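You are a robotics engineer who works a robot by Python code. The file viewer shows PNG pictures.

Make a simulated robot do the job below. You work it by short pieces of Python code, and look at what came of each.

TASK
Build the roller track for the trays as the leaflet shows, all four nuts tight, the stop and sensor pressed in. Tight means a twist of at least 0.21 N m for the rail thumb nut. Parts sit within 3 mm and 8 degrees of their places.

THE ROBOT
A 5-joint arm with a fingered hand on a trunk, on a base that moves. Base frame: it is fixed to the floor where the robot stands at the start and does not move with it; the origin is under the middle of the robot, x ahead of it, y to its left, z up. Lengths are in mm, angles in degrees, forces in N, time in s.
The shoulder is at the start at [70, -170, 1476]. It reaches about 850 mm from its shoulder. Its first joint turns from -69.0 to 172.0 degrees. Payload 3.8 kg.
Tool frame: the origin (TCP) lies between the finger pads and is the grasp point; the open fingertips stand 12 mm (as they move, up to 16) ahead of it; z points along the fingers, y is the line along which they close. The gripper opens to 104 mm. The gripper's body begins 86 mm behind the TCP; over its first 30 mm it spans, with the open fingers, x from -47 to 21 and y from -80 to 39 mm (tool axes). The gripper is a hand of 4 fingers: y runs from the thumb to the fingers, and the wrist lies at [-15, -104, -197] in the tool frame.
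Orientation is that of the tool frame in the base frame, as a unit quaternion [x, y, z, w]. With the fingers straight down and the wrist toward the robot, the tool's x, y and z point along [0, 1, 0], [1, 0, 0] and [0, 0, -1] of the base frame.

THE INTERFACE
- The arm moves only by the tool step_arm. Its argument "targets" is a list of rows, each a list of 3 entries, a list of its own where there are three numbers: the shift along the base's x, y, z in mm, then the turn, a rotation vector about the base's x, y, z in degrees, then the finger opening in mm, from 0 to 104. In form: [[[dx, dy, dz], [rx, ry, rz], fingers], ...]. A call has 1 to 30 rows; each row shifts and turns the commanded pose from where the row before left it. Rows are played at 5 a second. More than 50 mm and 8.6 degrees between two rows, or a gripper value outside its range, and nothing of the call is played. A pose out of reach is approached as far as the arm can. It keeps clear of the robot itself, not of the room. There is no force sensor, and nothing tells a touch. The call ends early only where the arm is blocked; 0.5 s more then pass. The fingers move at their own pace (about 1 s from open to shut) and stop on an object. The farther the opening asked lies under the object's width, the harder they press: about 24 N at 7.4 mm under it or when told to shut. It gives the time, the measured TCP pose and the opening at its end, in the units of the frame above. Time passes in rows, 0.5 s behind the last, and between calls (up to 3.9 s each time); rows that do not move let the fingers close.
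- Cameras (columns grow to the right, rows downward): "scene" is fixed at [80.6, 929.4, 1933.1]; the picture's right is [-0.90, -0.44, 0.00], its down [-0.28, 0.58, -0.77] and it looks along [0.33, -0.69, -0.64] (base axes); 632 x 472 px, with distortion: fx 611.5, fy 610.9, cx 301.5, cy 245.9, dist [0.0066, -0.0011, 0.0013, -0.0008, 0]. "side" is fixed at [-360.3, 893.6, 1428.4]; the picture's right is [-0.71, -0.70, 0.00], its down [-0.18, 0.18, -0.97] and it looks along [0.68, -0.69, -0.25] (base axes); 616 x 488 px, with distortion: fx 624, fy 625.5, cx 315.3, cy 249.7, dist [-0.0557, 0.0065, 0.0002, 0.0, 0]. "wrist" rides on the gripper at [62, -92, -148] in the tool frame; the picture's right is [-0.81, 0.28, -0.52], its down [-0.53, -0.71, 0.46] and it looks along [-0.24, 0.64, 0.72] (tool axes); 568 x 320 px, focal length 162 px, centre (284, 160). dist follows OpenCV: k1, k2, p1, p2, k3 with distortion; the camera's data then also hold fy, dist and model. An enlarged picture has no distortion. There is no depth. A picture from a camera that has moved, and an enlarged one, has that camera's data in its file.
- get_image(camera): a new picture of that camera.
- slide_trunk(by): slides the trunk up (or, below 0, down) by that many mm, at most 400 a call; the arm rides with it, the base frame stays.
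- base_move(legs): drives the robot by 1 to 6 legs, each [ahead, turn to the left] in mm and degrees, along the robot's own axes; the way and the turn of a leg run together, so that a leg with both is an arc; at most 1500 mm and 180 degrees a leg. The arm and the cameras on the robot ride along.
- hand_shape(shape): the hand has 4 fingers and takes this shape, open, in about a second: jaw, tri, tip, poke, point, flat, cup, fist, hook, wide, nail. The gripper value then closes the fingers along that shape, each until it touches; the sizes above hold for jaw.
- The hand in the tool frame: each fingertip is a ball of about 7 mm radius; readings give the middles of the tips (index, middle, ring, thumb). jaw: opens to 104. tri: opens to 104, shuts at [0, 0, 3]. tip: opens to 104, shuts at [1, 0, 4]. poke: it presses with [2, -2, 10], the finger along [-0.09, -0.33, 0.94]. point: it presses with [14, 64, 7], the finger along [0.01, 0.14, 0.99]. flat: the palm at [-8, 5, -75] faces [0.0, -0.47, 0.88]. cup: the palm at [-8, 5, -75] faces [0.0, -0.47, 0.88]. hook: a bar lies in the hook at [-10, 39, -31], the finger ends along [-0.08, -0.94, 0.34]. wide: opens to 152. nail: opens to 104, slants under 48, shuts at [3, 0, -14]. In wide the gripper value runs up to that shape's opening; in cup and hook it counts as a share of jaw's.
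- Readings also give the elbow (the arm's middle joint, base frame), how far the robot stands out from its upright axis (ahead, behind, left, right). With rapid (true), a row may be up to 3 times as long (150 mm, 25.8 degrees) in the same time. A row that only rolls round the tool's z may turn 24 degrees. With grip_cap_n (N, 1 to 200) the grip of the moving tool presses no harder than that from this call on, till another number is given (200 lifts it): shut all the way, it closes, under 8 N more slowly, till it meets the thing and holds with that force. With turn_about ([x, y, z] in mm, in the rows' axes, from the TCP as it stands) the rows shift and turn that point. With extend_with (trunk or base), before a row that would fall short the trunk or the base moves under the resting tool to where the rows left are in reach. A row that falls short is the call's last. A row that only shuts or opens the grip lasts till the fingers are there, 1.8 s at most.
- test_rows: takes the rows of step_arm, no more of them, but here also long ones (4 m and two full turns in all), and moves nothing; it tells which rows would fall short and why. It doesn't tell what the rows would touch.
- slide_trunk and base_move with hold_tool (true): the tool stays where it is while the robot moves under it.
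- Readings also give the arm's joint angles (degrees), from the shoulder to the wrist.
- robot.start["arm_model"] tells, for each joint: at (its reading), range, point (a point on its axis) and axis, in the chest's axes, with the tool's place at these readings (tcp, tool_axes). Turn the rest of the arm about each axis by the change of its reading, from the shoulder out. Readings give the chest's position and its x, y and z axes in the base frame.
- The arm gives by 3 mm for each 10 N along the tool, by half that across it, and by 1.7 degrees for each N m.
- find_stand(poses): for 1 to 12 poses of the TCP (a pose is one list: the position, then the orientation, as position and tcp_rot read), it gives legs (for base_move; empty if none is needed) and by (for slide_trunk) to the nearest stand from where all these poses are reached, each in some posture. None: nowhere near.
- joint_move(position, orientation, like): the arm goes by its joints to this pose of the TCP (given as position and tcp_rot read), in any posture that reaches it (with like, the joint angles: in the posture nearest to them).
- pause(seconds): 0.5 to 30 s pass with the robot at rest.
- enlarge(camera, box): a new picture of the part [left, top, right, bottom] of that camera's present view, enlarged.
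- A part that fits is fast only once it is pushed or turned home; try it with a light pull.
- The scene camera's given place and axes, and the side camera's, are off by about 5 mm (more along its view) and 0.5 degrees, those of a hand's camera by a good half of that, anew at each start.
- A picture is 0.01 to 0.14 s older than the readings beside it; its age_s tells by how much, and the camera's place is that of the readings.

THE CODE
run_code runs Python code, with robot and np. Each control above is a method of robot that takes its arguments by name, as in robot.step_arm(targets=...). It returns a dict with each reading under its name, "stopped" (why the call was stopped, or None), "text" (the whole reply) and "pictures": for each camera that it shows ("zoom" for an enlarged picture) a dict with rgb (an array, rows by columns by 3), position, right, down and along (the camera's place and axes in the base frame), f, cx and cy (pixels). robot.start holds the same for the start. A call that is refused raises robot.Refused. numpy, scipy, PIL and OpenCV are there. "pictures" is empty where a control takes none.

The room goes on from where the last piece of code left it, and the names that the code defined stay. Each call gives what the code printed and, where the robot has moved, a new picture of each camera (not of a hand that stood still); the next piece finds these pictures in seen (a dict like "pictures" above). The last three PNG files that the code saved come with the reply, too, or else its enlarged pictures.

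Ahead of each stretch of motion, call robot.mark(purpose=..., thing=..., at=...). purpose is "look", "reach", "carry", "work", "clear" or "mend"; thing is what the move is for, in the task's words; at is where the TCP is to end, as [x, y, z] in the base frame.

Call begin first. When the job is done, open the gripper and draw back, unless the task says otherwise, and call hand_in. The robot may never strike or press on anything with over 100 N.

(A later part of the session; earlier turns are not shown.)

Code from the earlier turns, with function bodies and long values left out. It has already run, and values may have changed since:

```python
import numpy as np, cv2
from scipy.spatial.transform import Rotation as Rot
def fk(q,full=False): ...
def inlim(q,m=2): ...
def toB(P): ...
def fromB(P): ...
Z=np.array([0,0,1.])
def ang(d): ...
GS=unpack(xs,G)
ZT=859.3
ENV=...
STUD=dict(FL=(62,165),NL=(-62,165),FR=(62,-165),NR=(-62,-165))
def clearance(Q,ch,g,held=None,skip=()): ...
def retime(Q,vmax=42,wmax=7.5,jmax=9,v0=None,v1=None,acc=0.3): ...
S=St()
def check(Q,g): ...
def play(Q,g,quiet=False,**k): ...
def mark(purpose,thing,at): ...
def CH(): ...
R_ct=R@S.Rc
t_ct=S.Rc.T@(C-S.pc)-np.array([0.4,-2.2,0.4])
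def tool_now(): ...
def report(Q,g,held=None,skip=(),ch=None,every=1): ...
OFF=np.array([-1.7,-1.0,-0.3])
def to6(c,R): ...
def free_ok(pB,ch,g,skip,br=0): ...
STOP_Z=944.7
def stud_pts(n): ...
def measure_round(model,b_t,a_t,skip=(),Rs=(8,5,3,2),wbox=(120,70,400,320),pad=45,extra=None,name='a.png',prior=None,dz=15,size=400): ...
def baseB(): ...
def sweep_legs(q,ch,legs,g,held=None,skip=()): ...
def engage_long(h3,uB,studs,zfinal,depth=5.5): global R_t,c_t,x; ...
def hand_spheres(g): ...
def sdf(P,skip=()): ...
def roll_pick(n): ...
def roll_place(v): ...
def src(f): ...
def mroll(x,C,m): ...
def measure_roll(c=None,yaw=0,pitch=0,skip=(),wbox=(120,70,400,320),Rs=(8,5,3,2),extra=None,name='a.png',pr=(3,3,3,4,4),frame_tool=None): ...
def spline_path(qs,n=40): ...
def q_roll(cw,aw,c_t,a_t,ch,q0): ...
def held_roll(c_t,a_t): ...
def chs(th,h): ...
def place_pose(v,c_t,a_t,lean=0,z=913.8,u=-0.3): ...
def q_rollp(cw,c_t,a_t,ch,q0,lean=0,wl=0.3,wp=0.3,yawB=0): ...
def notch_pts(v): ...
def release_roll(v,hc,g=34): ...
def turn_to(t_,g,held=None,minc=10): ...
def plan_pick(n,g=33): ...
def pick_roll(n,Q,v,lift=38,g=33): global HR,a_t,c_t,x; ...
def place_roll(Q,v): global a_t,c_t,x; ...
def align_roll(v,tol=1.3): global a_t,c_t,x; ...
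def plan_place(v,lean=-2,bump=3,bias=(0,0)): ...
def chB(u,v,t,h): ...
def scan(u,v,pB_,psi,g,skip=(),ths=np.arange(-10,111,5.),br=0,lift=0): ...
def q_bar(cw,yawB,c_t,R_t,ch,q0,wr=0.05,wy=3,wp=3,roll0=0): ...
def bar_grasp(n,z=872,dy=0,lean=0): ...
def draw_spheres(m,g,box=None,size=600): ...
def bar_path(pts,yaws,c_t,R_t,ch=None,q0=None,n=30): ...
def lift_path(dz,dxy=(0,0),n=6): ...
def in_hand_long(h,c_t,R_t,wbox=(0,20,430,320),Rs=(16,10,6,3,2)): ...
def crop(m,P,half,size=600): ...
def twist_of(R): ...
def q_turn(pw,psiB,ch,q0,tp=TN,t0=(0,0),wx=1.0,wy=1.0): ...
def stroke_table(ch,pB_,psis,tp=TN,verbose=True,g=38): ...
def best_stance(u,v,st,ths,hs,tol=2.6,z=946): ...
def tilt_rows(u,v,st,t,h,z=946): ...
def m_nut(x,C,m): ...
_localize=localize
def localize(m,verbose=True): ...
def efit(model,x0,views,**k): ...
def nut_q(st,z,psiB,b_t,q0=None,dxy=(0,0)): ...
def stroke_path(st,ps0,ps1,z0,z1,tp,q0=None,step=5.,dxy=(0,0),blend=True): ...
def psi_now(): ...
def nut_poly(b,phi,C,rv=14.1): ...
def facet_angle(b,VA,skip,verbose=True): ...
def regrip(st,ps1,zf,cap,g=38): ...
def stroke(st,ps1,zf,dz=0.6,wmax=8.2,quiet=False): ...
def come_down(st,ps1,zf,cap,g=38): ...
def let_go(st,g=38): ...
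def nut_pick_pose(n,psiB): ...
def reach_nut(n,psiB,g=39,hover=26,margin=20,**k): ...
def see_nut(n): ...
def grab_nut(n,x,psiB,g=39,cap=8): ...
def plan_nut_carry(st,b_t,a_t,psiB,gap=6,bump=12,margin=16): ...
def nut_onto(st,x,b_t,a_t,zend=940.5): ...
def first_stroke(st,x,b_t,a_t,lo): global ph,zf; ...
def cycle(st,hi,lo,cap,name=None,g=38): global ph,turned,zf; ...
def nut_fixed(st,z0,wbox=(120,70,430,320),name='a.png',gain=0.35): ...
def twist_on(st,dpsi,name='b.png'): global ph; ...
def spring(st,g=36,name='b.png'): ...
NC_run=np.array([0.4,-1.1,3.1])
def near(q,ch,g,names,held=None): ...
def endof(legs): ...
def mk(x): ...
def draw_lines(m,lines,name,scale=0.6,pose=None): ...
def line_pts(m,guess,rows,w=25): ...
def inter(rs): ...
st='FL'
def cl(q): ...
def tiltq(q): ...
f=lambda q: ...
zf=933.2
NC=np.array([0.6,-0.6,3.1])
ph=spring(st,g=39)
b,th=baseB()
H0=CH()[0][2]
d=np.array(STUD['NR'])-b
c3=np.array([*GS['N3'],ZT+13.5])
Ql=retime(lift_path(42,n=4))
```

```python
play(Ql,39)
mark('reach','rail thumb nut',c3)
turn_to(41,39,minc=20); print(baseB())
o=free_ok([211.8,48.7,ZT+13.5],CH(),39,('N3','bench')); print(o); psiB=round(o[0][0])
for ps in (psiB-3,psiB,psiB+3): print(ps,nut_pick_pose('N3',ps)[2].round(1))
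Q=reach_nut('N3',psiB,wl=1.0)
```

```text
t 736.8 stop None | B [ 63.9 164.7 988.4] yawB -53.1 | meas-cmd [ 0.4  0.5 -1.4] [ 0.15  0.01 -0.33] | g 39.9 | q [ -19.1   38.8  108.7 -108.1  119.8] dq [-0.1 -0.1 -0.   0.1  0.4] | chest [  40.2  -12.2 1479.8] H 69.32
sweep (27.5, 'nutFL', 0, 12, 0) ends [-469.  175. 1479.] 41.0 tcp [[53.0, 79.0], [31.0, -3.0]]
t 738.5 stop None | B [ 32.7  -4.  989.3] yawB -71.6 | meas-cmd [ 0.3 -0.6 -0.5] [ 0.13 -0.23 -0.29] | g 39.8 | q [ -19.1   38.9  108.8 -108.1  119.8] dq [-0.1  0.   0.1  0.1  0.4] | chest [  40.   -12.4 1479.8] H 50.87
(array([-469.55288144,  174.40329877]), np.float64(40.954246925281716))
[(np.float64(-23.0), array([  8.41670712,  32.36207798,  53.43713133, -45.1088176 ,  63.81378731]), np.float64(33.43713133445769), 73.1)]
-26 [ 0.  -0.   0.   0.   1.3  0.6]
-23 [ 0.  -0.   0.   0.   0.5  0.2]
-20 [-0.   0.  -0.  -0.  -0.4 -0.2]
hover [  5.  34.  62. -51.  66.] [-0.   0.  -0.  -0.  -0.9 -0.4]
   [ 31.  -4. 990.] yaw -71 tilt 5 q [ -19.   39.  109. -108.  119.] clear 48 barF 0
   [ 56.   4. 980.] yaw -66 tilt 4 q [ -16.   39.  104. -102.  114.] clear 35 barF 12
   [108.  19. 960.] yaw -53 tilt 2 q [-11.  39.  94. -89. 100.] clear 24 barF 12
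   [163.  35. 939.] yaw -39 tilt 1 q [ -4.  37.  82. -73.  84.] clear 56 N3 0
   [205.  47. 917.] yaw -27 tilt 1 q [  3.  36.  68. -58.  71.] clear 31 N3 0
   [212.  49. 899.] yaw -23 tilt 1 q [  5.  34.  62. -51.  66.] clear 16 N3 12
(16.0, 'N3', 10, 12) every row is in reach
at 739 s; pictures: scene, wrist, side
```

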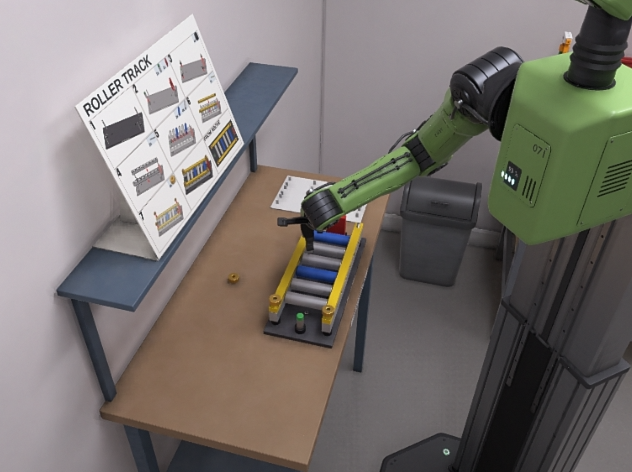

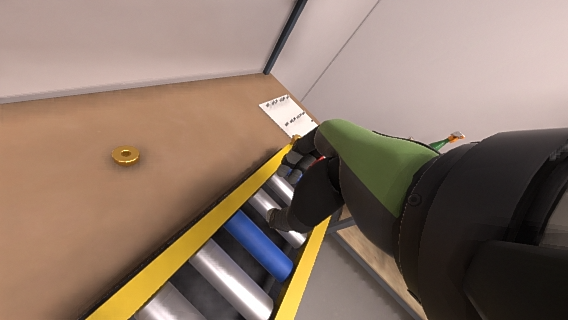

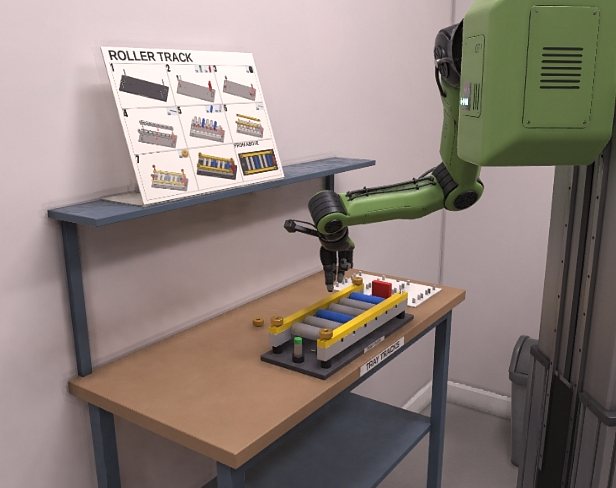

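```python
play(Q,39)
try:
    x,b_t,a_t=measure_round(m_nut,tool_now()[1].T@(np.array([*GS['N3'],ZT])-tool_now()[0]),tool_now()[1].T@Z,skip=('N3',),dz=10,pad=60,wbox=(120,70,430,320))
except Exception as e: print('measure failed',e)
```

```text
t 740.9 stop None | B [214.1  49.3 898.3] yawB -23.1 | meas-cmd [ 0.1 -0.2 -0.6] [ 0.21  0.01 -0.14] | g 39.8 | q [  5.2  34.4  62.1 -51.   66. ] dq [-0.1  0.   0.1  0.   0.4] | chest [  40.3  -12.3 1479.8] H 50.88
pnp 30 0.77 PnP doubtful 1.2 0.69 -> keeping the model pose
fit med 0.55 used [56, 57, 53] [56, 57, 53]
foot B [211.81  47.77 859.07] lean B [-0.18  0.77] in tool [-0.52 -0.54 39.73] [ 0.004  0.008 -1.   ] change [-0.82  0.39  0.24]
at 741 s; pictures: scene, wrist, side, a.png
```

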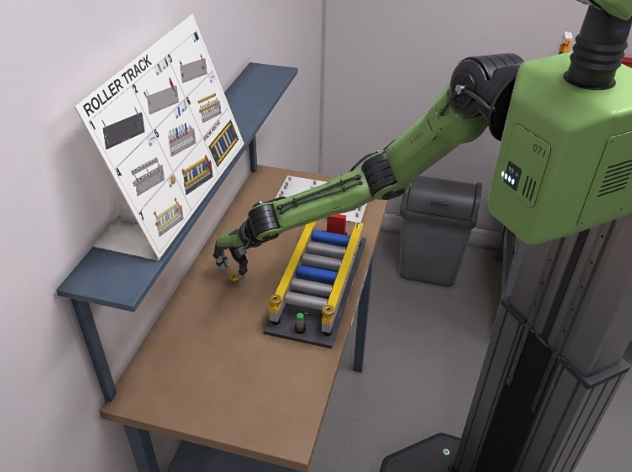

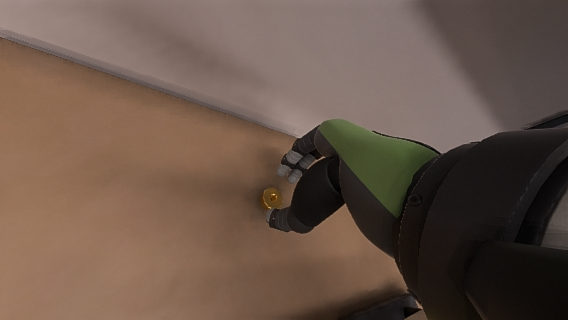

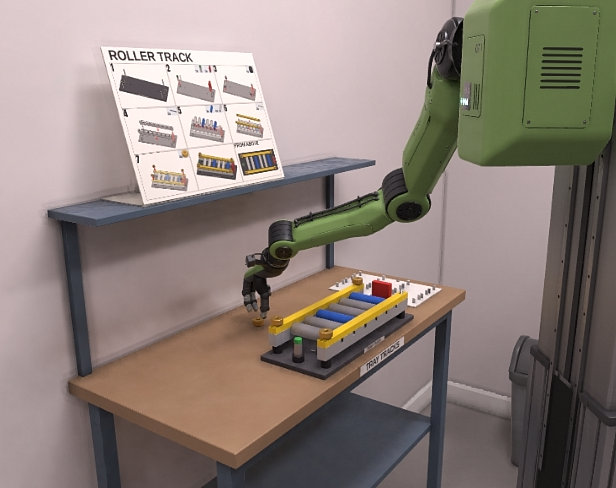

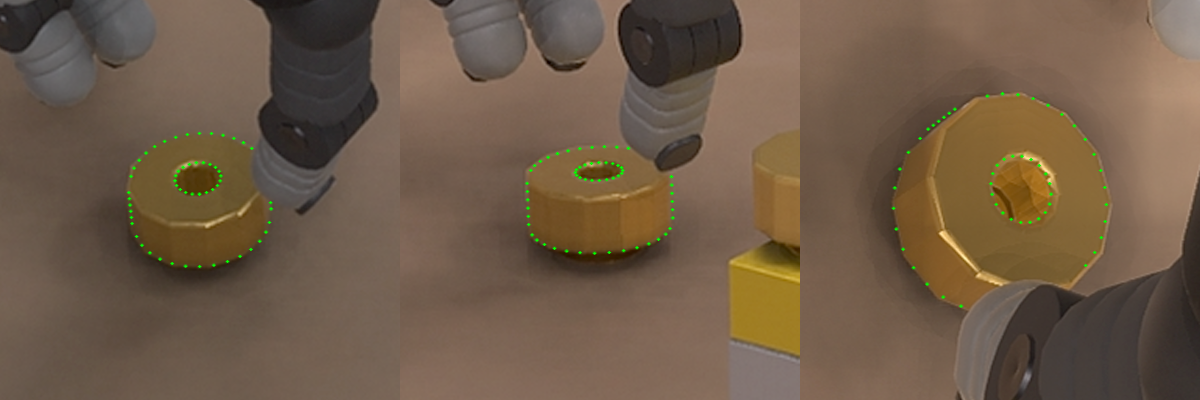

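```python
x[3:5]=0; x[2]=859.1
b_t,a_t=grab_nut('N3',x,psiB,g=39); print(b_t,a_t)
st='NR'; b,th=baseB(); thN=round(ang(np.array(STUD[st])-b)+59.8,1); chN=chB(*b,thN,CH()[0][2]); psS=thN+1.5; print(thN)
held=np.array([[*(b_t+a_t*10+[i,j,0]),7.0] for i,j in ((7,0),(-7,0),(0,7),(0,-7))]+[[*(b_t+a_t*8),8]])
o=stroke_table(chN,[*STUD[st],STOP_Z+20],np.arange(psS-130,psS+1,10.),verbose=False,g=24)
qm,r=q_turn(fromB([*STUD[st],STOP_Z+20]),psS,chN,o[-1][0],tp=b_t); print('end',qm.round(),r.round(2))
sweep_legs(qm,CH(),[[0,thN-th]],24,held)
Q=retime(opt_path2(S.q,qm,CH(),24,held=held,up0=20,margin=20,wt=0.2,bump=0,wl=1.0,N=25),vmax=32); report(Q,24,held); print(check(Q,0))
```

```text
t 743.5 stop None | B [214.4  49.  872.6] yawB -23.3 | meas-cmd [ 0.7 -0.2 -0.6] [ 0.44 -0.19 -0.32] | g 17.2 | q [  8.3  32.7  53.1 -44.5  64.5] dq [-0.2  0.1 -0.1  0.5  0.5] | chest [  39.4  -11.7 1479.6] H 50.87
tips [[9.0, 17.5, 5.1], [-8.4, 16.7, 4.1], [-26.0, -6.8, -56.2], [-0.8, -20.8, 4.0]]
[-0.04889835 -1.2        13.80065989] [ 0.00361918 -0.00735638 -0.99996639]
20.0
end [-59.  81. 102. -11.  80.] [ 0.06  0.05 -0.12  0.01  6.3   0.05]
sweep (19.6, 'NR', 0, 29, 9) ends [-470.  174. 1479.] 20.0 tcp [[-5.0, -84.0], [-59.0, -164.0]]
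   [212.  48. 873.] yaw -23 tilt 0 q [  8.  33.  53. -45.  64.] clear 0 bench 29
   [211.  47. 877.] yaw -22 tilt 1 q [  7.  33.  55. -45.  64.] clear 4 bench 29
   [208.  46. 885.] yaw -20 tilt 2 q [  4.  34.  60. -45.  65.] clear 12 bench 29
   [198.  43. 897.] yaw -16 tilt 4 q [ -2.  36.  68. -44.  66.] clear 24 bench 29
   [178.  38. 911.] yaw -10 tilt 6 q [-10.  39.  77. -42.  67.] clear 38 bench 29
   [155.  32. 927.] yaw -3 tilt 8 q [-19.  43.  85. -39.  69.] clear 41 barF 15
   [134.  26. 942.] yaw 4 tilt 8 q [-26.  48.  91. -35.  71.] clear 27 barF 14
   [115.  21. 955.] yaw 12 tilt 8 q [-34.  54.  95. -30.  73.] clear 22 barF 12
   [ 97.  17. 964.] yaw 19 tilt 6 q [-40.  60.  98. -25.  75.] clear 20 barF 12
   [ 79.  13. 970.] yaw 26 tilt 4 q [-46.  65.  99. -21.  76.] clear 24 barF 29
   [ 62.   9. 975.] yaw 32 tilt 1 q [-51.  71. 101. -17.  78.] clear 28 barF 29
   [ 48.   7. 977.] yaw 38 tilt 3 q [-56.  76. 101. -14.  79.] clear 31 barF 29
   [ 39.   6. 978.] yaw 41 tilt 5 q [-58.  80. 102. -12.  80.] clear 32 barF 6
   [ 34.   5. 978.] yaw 42 tilt 6 q [-59.  81. 102. -11.  80.] clear 32 barF 6
every row is in reach
at 743 s; pictures: scene, wrist, side
```

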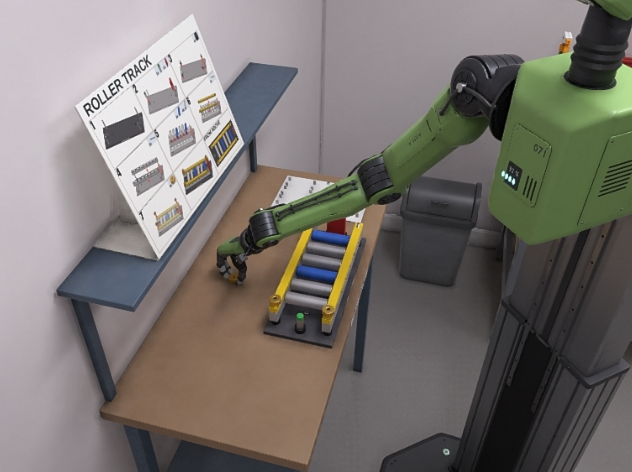

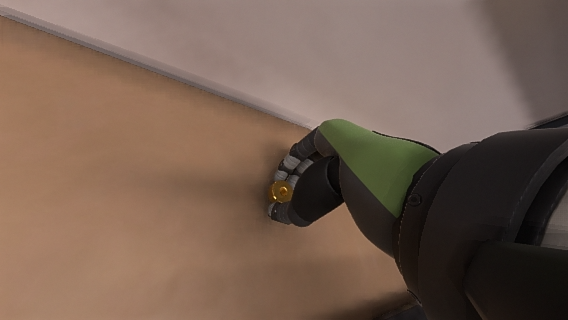

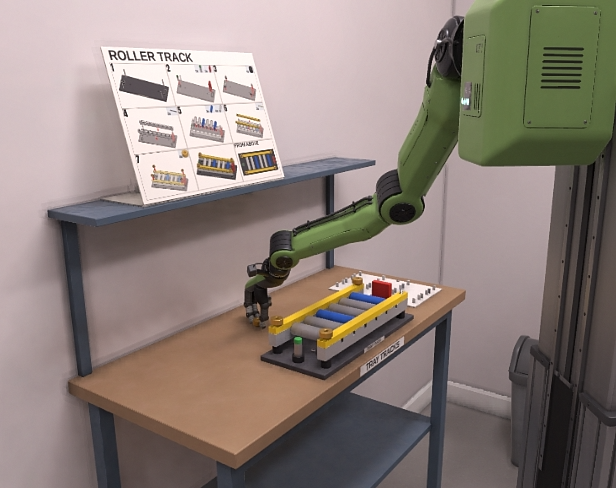

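```python
assert clearance(Q[3:],CH(),24,held)[0]>15 and check(Q,0).startswith('every')
mark('carry','rail thumb nut',fromB([*STUD[st],STOP_Z+20]))
play(Q,0)
turn_to(thN,24,held,minc=15); print(baseB())
x,b_t,a_t=measure_round(m_nut,b_t,a_t,dz=5,pad=70,extra=stud_pts(st),wbox=(120,70,430,320))
```

```text
t 746.4 stop None | B [ 36.    6.4 978.1] yawB 42.2 | meas-cmd [-0.7  0.3 -0.4] [ 0.12  0.02 -0.25] | g 19.0 | q [-59.4  80.9 102.1 -11.3  79.9] dq [ 0.  -0.2  0.2 -0.2  0.1] | chest [  40.5  -12.3 1480.1] H 50.88
sweep (19.6, 'NR', 0, 29, 9) ends [-470.  174. 1479.] 20.0 tcp [[-5.0, -84.0], [-59.0, -164.0]]
t 748.1 stop None | B [ -58.  -161.7  977.5] yawB 21.4 | meas-cmd [-1.   1.2 -1.1] [ 0.08  0.15 -0.12] | g 19.0 | q [-59.5  81.1 102.1 -11.3  80.2] dq [-0.1 -0.   0.2 -0.2  0.4] | chest [  40.6  -12.  1480.1] H 29.92
(array([-468.89297125,  174.6940195 ]), np.float64(20.006755853111677))
pnp 211 0.82 tool B [ -60.23 -162.37  977.2 ] vs expected [-1.5   1.22 -0.96] [ 0.21  0.05 -0.31] vs reading [-0.4 -0.1 -0. ] rot left [-0.1   0.18  0.01]
fit med 0.43 used [47, 46, 43] [48, 46, 43]
foot B [ -62.41 -163.77  965.51] lean B [4.83 4.95] in tool [-0.57 -1.29 11.89] [ 0.054  0.004 -0.999] change [-0.52 -0.09 -1.91]
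at 748 s; pictures: scene, wrist, side, a.png
```

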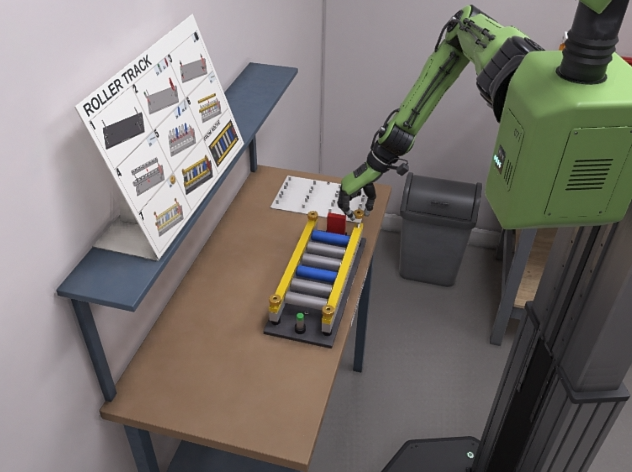

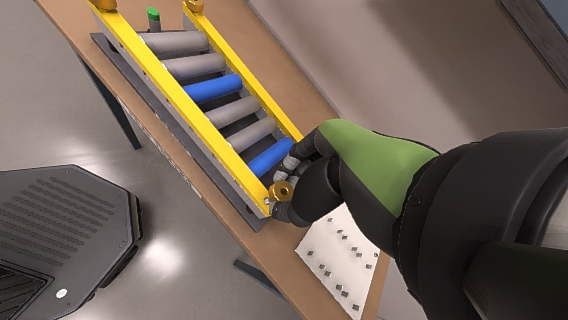

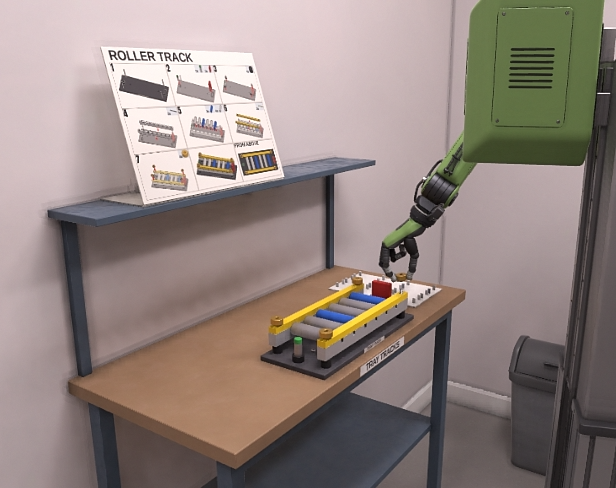

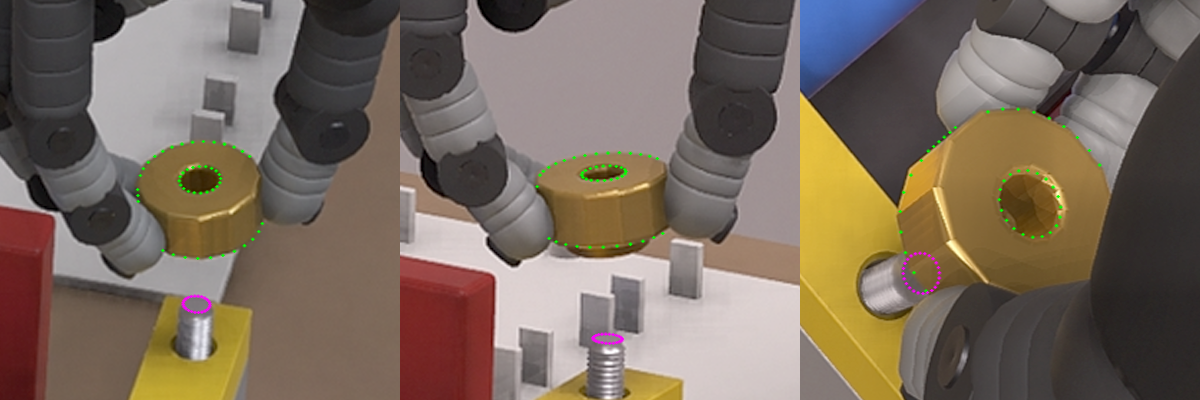

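```python
psi=psi_now()
for z in (946,943,940.5,937):
    q=nut_q(st,z,psi,b_t); a=CH()[1]@fk(q)[1]@a_t; print(z,round(float(np.degrees(np.arccos(a[2]))),1),clearance(q[None],CH(),24,None,('NR','barN')))
psE=psi-2
e=toB(x[:3])[:2]-STUD[st]; Q=[S.q]
for z,d,ps in ((STOP_Z+15,e*0.6,psi-.5),(STOP_Z+8,e*0.1,psi-1.3),(STOP_Z+4,e*0,psE),(STOP_Z+2,e*0,psE),(STOP_Z+0.5,e*0,psE),(STOP_Z-1.8,e*0,psE),(940.5,e*0,psE)): Q.append(nut_q(st,z,ps,b_t,Q[-1],d))
Q=np.array(Q); assert check(Q,0).startswith('every')
play(Q,0)
x,b_t,a_t=measure_round(m_nut,b_t,a_t,dz=5,pad=70,skip=(st,),wbox=(120,70,430,320)); print(S.tips.tolist())
```

```text
946 3.3 (11.2, 'stop', 0, 6)
943 3.6 (10.4, 'stop', 0, 6)
940.5 4.0 (10.0, 'stop', 0, 6)
937 4.6 (9.5, 'stop', 0, 7)
t 750.1 stop None | B [ -59.7 -162.3  953.7] yawB 19.2 | meas-cmd [0.1 1.6 1.2] [-0.39  0.27 -0.06] | g 19.0 | q [-51.7  66.1  98.1  -9.1  66.4] dq [-0.3  0.9  0.5 -0.6  0.8] | chest [  40.1  -12.8 1479.8] H 29.94
pnp 184 0.82 tool B [ -61.4  -163.84  953.57] vs expected [-0.15  0.21  1.14] [-0.27  0.19 -0.01] vs reading [ 0.3 -0.8  0.2] rot left [-0.02  0.09  0.02]
fit med 0.39 used [48, 49, 42] [49, 50, 42]
foot B [ -61.87 -165.14  941.41] lean B [-2.76  3.7 ] in tool [-0.96 -1.1  12.14] [ 0.067 -0.006 -0.998] change [-0.39  0.19  0.25]
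[[9.3, 16.0, 3.8], [-7.2, 16.3, 3.0], [-24.6, -3.7, -65.9], [-0.5, -19.3, 2.9]]
at 750 s; pictures: scene, wrist, side, a.png
```

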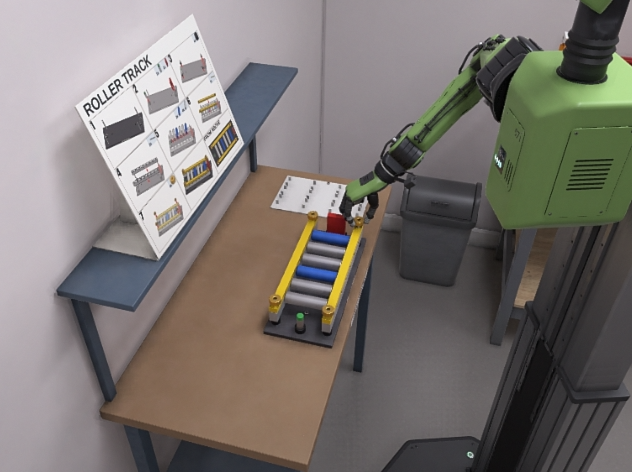

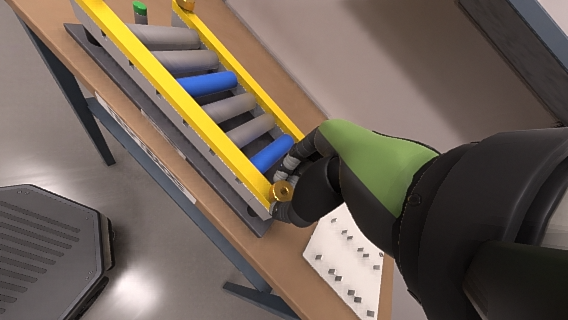

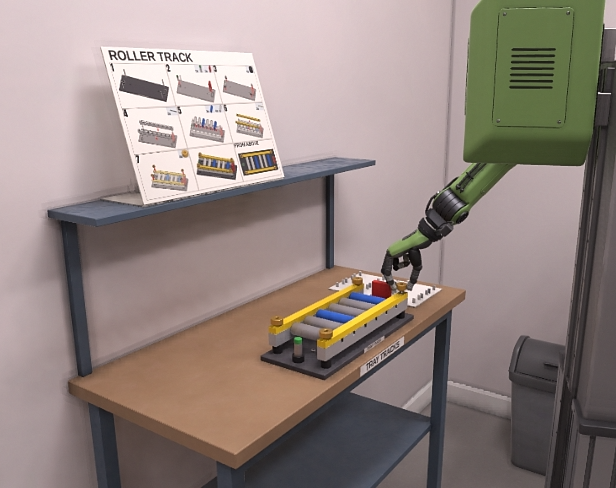

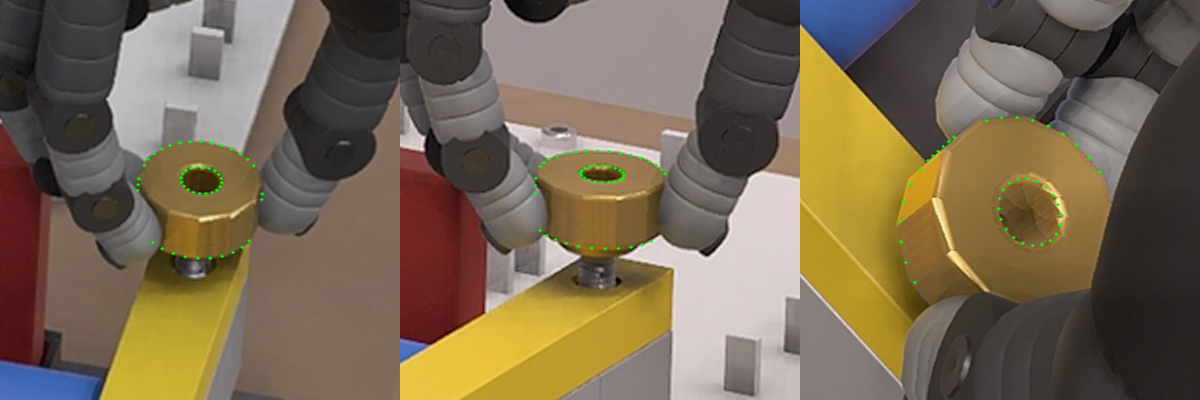

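```python
hi,lo=20,-111
cn=b_t+a_t*8
Qt=stroke_path(st,psi_now(),lo,936.9+8,935.9+8,cn,blend=False); print(clearance(Qt[1:],CH(),24,None,('NR','barN')),S.tilt[[0,-1]].round(1),Qt[-1].round())
first_stroke(st,x,b_t,a_t,lo); turned=120; print(zf,ph)
```

```text
(4.0, 'stop', 9, 1) [[-1.1 -0.2]
 [-4.4  1.6]] [ -10.   32.   94. -111.  130.]
t 754.6 stop None | B [ -59.7 -164.6  947.7] yawB -110.8 | meas-cmd [ 0.2 -1.6 -1.3] [ 0.08 -0.26  0.26] | g 20.3 | q [ -10.1   32.4   94.6 -110.5  129.7] dq [-0.2  0.   0.3  0.3  0.2] | chest [  40.3  -10.6 1480.4] H 29.94
pnp 170 0.73 tool B [ -62.63 -165.68  947.58] vs expected [-0.63  0.18 -0.56] [ 0.2  -0.44  0.57] vs reading [-1.  -0.5  0.2] rot left [ 0.15  0.02 -0.03]
facet 9.1 per view [ 5.3  5.6 10.5] [15. 21. 89.]
nut foot [ -62.06 -164.93  936.74] in tool [-0.1  -1.71 10.75] tips [[9.3, 16.0, 3.8], [-9.8, 15.7, 4.4], [-0.5, -19.5, 3.1]]
936.7350313607567 9.13155155633004
at 755 s; pictures: scene, wrist, side, b.png
```

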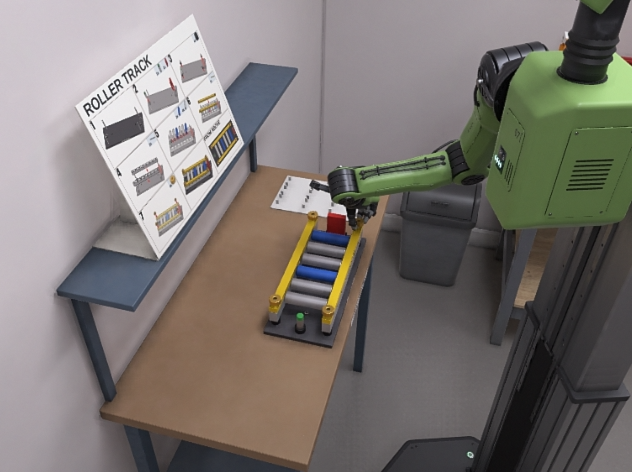

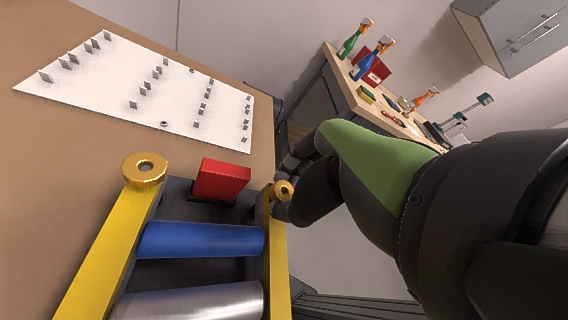

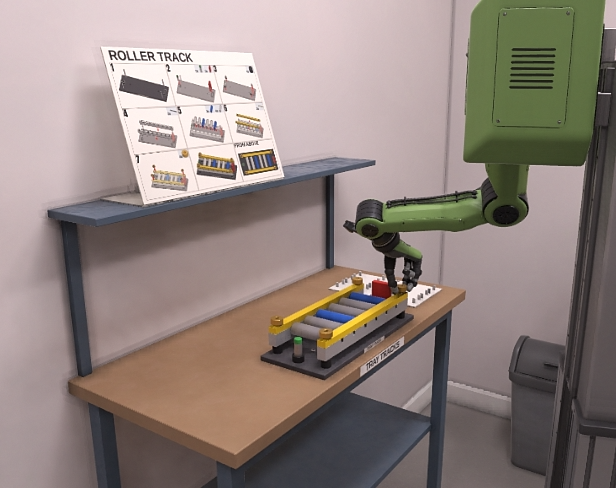

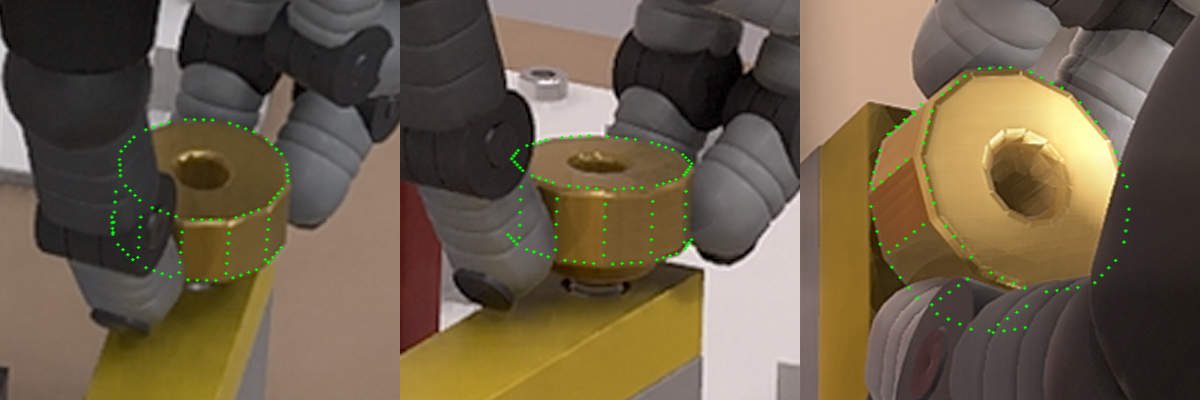

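```python
print(ENV['stop'])
def back_path(st,ps1,zf,ex=np.array([0,1.6,2.0]),step=5.):
    ps0=psi_now(); q=S.q; ch=CH(); p,R=fk(q); cur=toB(ch[0]+ch[1]@(p+R@NC)); n=int(np.ceil(abs(ps1-ps0)/step)); Q=[q]
    for t in np.linspace(0,1,n+1)[1:]:
        ps=ps0+(ps1-ps0)*t; w=np.clip(min((ps-ps0)/30,(ps1-ps)/15),0,1); w=w*w*(3-2*w)
        P0=np.array([*STUD[st],zf+10]); P=P0+(cur-P0)*max(0,1-t*4)**2
        q,r=q_turn(fromB(P),ps,ch,q,NC+ex*w); assert inlim(q,2) and np.abs(r[:4]).max()<.3,(q,r); Q.append(q)
    return np.array(Q)
NC=NC_run.copy()
for z in (936.7,933.2):
    Qb=back_path(st,hi,z); print(z,[near(q,CH(),33,('stop',))[0][1] for q in Qb[6::2]])
Qs=stroke_path(st,hi,lo,943.2,943.2,NC,q0=Qb[-1],blend=False); print([near(q,CH(),20,('stop',))[0][1] for q in Qs[:20:2]])
def regrip(st,ps1,zf,cap,g=33):
    Qb=retime(back_path(st,ps1,zf),wmax=8.2,acc=0.4); Q=np.vstack([Qb[:1],Qb,Qb[-1:]])
    play(Q,np.r_[np.full(len(Q)-2,g),0],grip_cap_n=cap,quiet=True)
```

```text
([0, -180, 908.8], [25, 7, 37.5], 0, 0)
936.7 [18.0, 14.6, 11.5, 8.9, 7.1, 6.1, 5.9, 6.9, 5.8, 5.6, 5.1]
933.2 [18.0, 13.9, 9.4, 6.1, 4.0, 2.8, 2.6, 4.0, 2.8, 2.6, 4.3]
[7.2, 4.3, 4.0, 5.3, 5.0, 3.6, 4.4, 6.1, 8.6, 11.8]
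at 755 s; pictures: none, as the robot has not moved
```

```python
zf=936.75
for i in range(2):
    d,dz=cycle(st,hi,lo,10,name='b.png',g=33)
    if abs(d)>12: break
```

```text
pnp 176 0.73 tool B [ -63.73 -165.86  948.36] vs expected [-0.97 -0.26 -1.1 ] [ 0.13 -0.27  0.05] vs reading [-1.4 -2.2 -0. ] rot left [ 0.13  0.02 -0.03]
facet 1.9 per view [29.4 29.8  3.7] [25. 31. 72.]
nut foot [ -61.92 -165.08  936.26] in tool [ 1.01 -2.33 11.99] tips [[8.6, 16.2, 3.8], [-8.4, 15.5, 3.8], [0.1, -20.0, 2.5]]
== t 765.2 z 936.26 (filtered 936.28) facet step 7.2 (if free: 127 of 131) total 247
pnp 175 0.73 tool B [ -63.5  -166.82  949.61] vs expected [-0.75 -1.22  0.63] [-0.07 -0.17 -0.18] vs reading [-0.2 -1.5 -0.5] rot left [ 0.01  0.   -0.  ]
facet 0.2 per view [27.9  0.7  1.3] [38. 26. 67.]
nut foot [ -61.93 -165.15  935.79] in tool [ 0.44 -3.24 13.63] tips [[8.3, 15.2, 4.5], [-8.8, 14.2, 3.8], [-0.1, -20.9, 3.2]]
== t 775.6 z 935.79 (filtered 935.82) facet step 1.7 (if free: 122 of 131) total 369
at 776 s; pictures: scene, wrist, side, b.png
```

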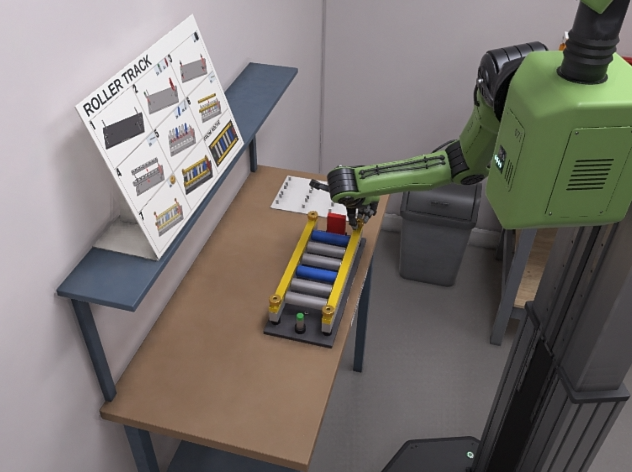

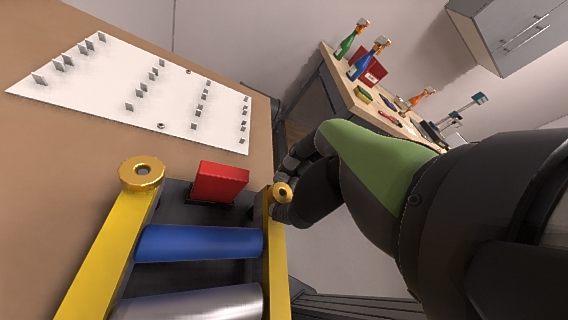

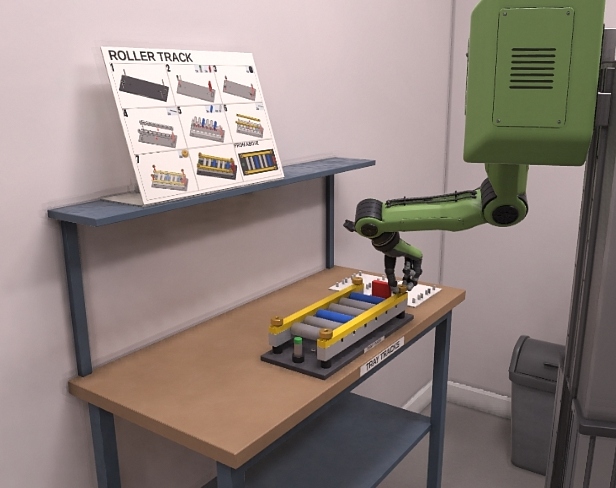

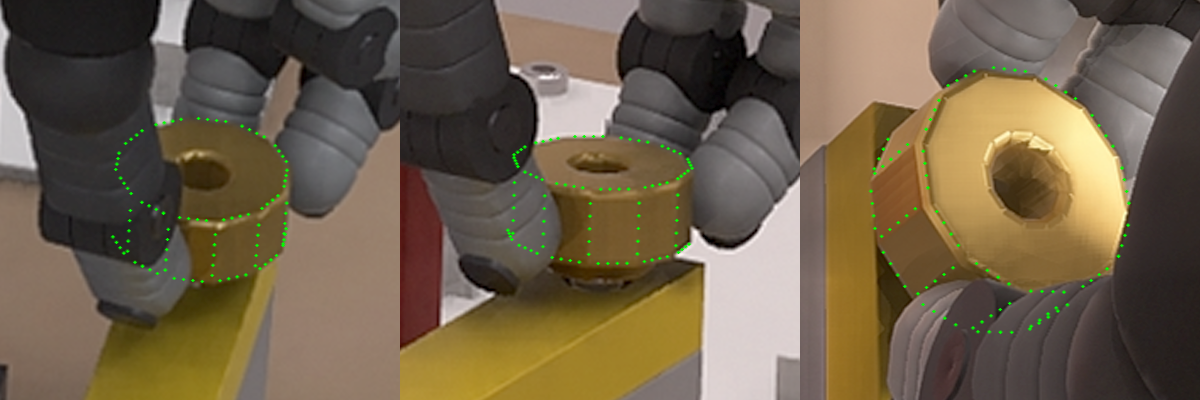

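```python
for i in range(5):
    d,dz=cycle(st,hi,lo,10,name='b.png',g=33)
    if zf<933.75 or S.tips[3][0]<-2.8 or dz>-0.05: break
```

```text
pnp 174 0.74 tool B [ -62.91 -166.26  949.01] vs expected [-0.15 -0.66  0.48] [ 0.05 -0.14  0.34] vs reading [-1.5 -1.4 -0.6] rot left [ 0.04  0.01 -0.01]
facet 27.7 per view [26.4 28.5 28.2] [45. 22. 66.]
nut foot [ -61.89 -165.23  935.31] in tool [ 0.17 -2.39 13.57] tips [[8.4, 15.7, 4.1], [-9.5, 15.1, 3.3], [-1.2, -20.0, 2.4]]
== t 786.1 z 935.31 (filtered 935.35) facet step 2.5 (if free: 123 of 131) total 491
pnp 174 0.74 tool B [ -63.77 -165.79  948.4 ] vs expected [-1.01 -0.18  0.35] [-0.05 -0.02 -0.09] vs reading [-1.5 -1.8 -0.1] rot left [ 0.22  0.03 -0.05]
facet 21.4 per view [23.  17.5 21.4] [40. 18. 68.]
nut foot [ -61.89 -165.09  934.82] in tool [ 1.1  -2.45 13.47] tips [[9.4, 15.8, 5.0], [-9.5, 15.1, 3.3], [-2.0, -19.9, 3.1]]
== t 797.1 z 934.82 (filtered 934.87) facet step 6.3 (if free: 126 of 131) total 618
pnp 172 0.78 tool B [ -63.05 -166.52  948.67] vs expected [-0.3  -0.92  1.1 ] [ 0.1  -0.01  0.6 ] vs reading [-1.9 -2.  -0.7] rot left [ 0.24  0.03 -0.05]
facet 13.2 per view [12.6 11.9 13.7] [ 6. 32. 97.]
nut foot [ -61.93 -165.02  934.5 ] in tool [ 0.13 -2.94 13.99] tips [[8.7, 16.8, 3.4], [-8.1, 15.2, 4.8], [-0.7, -19.7, 3.1]]
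== t 807.6 z 934.50 (filtered 934.46) facet step 8.2 (if free: 128 of 131) total 746
pnp 170 0.74 PnP doubtful 2.6 0.95 -> keeping the model pose
facet 7.1 per view [3.3 6.6 9.2] [26. 28. 51.]
nut foot [ -61.89 -164.98  934.09] in tool [ 0.22 -1.92 12.97] tips [[9.2, 14.0, 4.8], [-8.0, 15.3, 3.8], [-1.2, -19.7, 3.4]]
== t 818.0 z 934.09 (filtered 934.06) facet step 6.1 (if free: 126 of 131) total 872
pnp 170 0.76 PnP doubtful 2.7 1.05 -> keeping the model pose
facet 1.2 per view [29.7 29.1  2.9] [45. 17. 66.]
nut foot [ -61.47 -165.42  932.55] in tool [ 0.74 -1.75 14.14] tips [[9.4, 15.6, 3.7], [-8.8, 16.2, 3.8], [1.1, -19.2, 1.5]]
== t 829.1 z 932.55 (filtered 933.09) facet step 5.9 (if free: 126 of 131) total 998
at 829 s; pictures: scene, wrist, side, b.png
```

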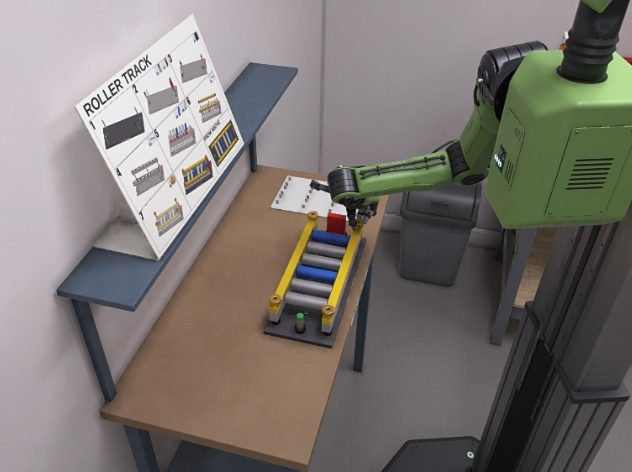

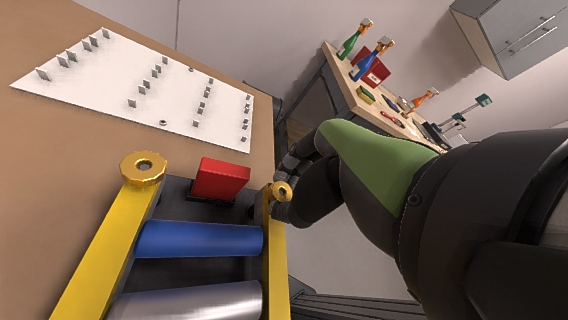

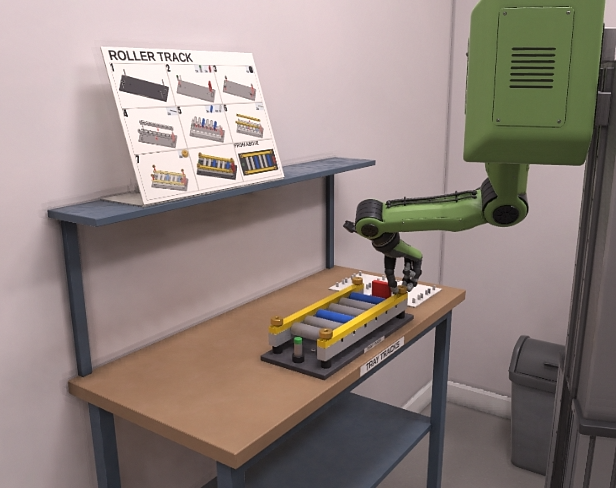

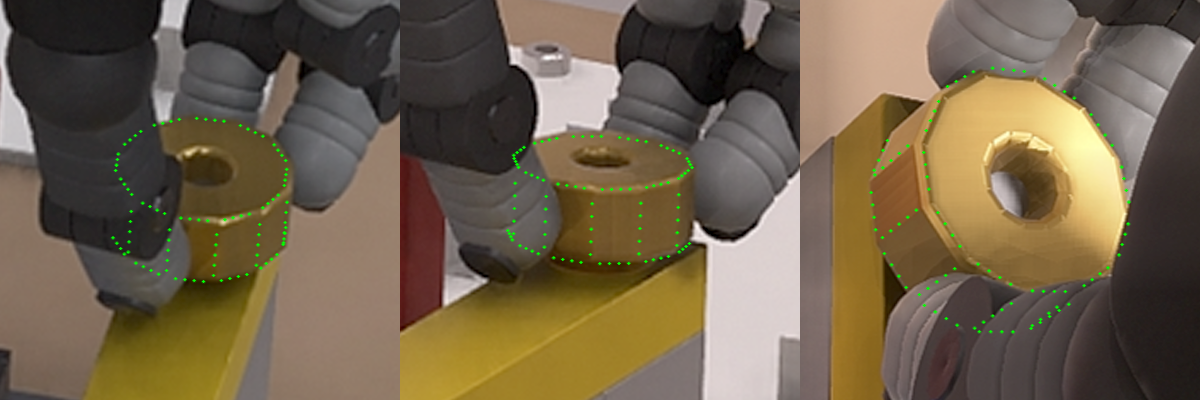

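```python
def localize(m,verbose=True):
    C,R=m['pose']; Rt=R.T@R_ct; pt=C-Rt@t_ct
    dp=np.linalg.norm(pt-S.p-OFF); dr=np.degrees(Rot.from_matrix(Rt@S.R.T).magnitude())
    if len(m['lm'])<90 or dp>4.5 or dr>1.8:
        print('PnP doubtful',round(dp,1),round(dr,2),'-> keeping the model pose'); S.pn,S.Rn=tool_now(); m['pose']=(S.pn+S.Rn@t_ct,R_ct@S.Rn.T); return
    _localize(m,verbose)
zf=933.6
d,dz=cycle(st,hi,lo,12,name='b.png',g=33)
print(twist_of(S.Rv)[0]-twist_of(tool_now()[1])[0])
```

```text
pnp 170 0.73 tool B [ -62.43 -165.43  947.66] vs expected [0.32 0.18 1.36] [0.29 0.32 0.98] vs reading [-2.3 -1.4 -1. ] rot left [ 0.03  0.   -0.01]
facet 2.6 per view [28.8  4.2  4.9] [44.  4. 66.]
nut foot [ -61.83 -165.08  932.94] in tool [ 0.13 -1.63 14.65] tips [[9.4, 15.6, 3.7], [-8.5, 16.9, 4.3], [-0.4, -19.1, 2.6]]
== t 839.5 z 932.94 (filtered 933.06) facet step 28.6 (if free: 119 of 131) total 1116
0.6414165048441873
at 839 s; pictures: scene, wrist, side, b.png
```

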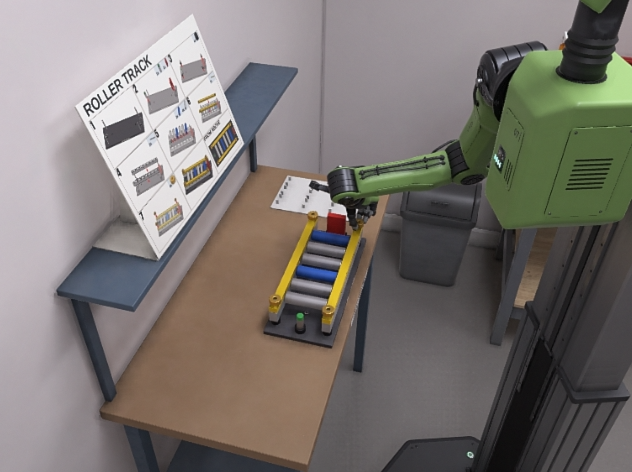

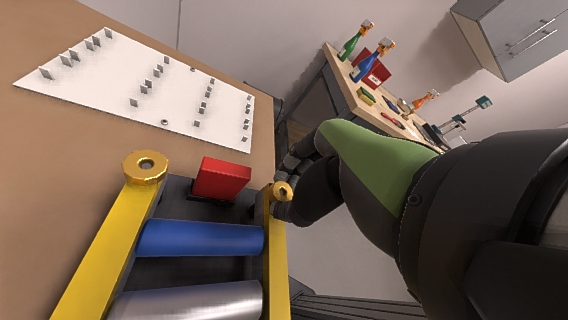

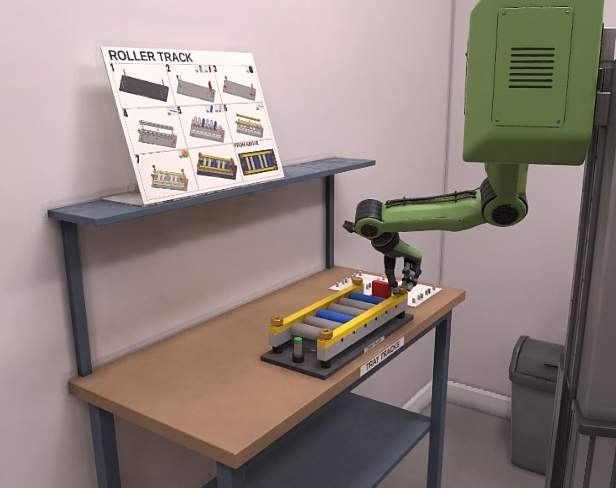

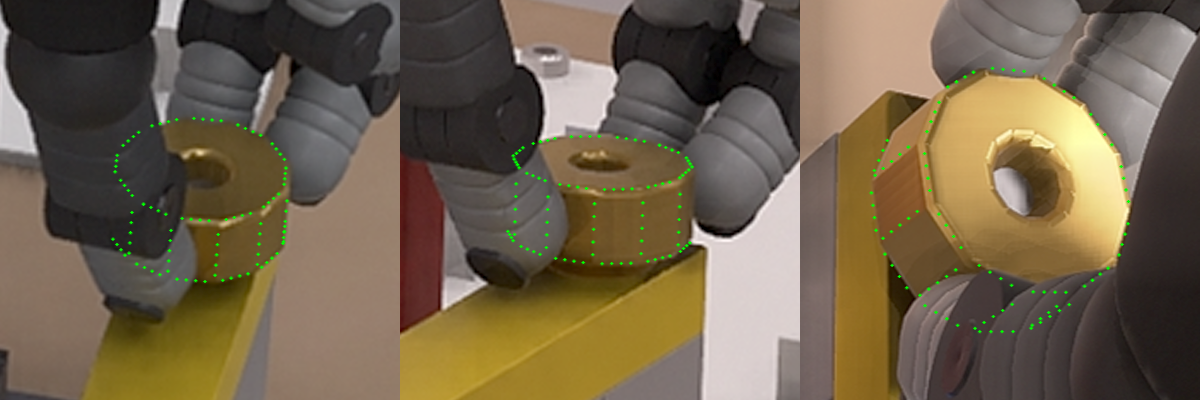

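```python
zf=933.2; NC=np.array([0.8,-0.6,3.1])
regrip(st,-48,zf-0.6,16,g=33)
print(S.tips.tolist())
z1,ph=nut_fixed(st,zf,name='a.png',gain=0.0)
nt=S.Rv.T@(fromB([*STUD[st],943.2])-S.pv); print('nut axis in tool',nt.round(2))
if -0.5<nt[0]<2.0:
    stp=twist_on(st,45); print(S.tips.tolist())
```

```text
[[9.0, 17.3, 4.4], [-9.0, 16.1, 3.1], [-24.8, -5.3, -64.8], [-0.1, -19.1, 3.3]]
pnp 200 0.8 tool B [ -62.66 -166.87  947.02] vs expected [-0.49 -0.87  1.33] [-0.28  0.03 -0.72] vs reading [-0.1 -0.8 -0.7] rot left [ 0.    0.01 -0.  ]
facet 2.7 per view [ 4.6 29.9  3.1] [40. 39. 78.]
nut foot [ -61.96 -164.94  933.27] in tool [ 1.87 -0.9  13.75] tips [[9.0, 17.3, 4.4], [-9.0, 16.1, 3.1], [-0.1, -19.1, 3.3]]
nut axis in tool [ 1.75 -0.95  3.82]
t 847.3 stop None | B [ -60.  -162.7  948.5] yawB -93.6 | meas-cmd [0.4 2.4 1.4] [-0.15  0.16 -0.61] | g 18.7 | q [ -16.6   35.   100.8 -101.7  118.7] dq [ 0.6 -0.2 -0.  -1.   0. ] | chest [  41.1  -12.6 1480.5] H 29.94
pnp 181 0.78 tool B [ -62.86 -165.42  947.72] vs expected [-0.02  0.05  1.42] [ 0.06  0.21 -0.07] vs reading [-0.7 -2.1 -0.5] rot left [ 0.1   0.03 -0.01]
facet 0.6 per view [27.5 11.2  2.4] [55. 13. 65.]
nut foot [ -61.86 -165.02  933.17] in tool [ 0.94 -0.87 14.53] tips [[9.0, 17.3, 4.4], [-7.8, 17.4, 3.7], [-2.2, -17.0, 2.6]]
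== step 2.1 of 45 z 933.17 yaw lag -0.07
[[9.0, 17.3, 4.4], [-7.8, 17.4, 3.7], [-24.9, -3.8, -66.5], [-2.2, -17.0, 2.6]]
at 847 s; pictures: scene, wrist, side, a.png, b.png
```

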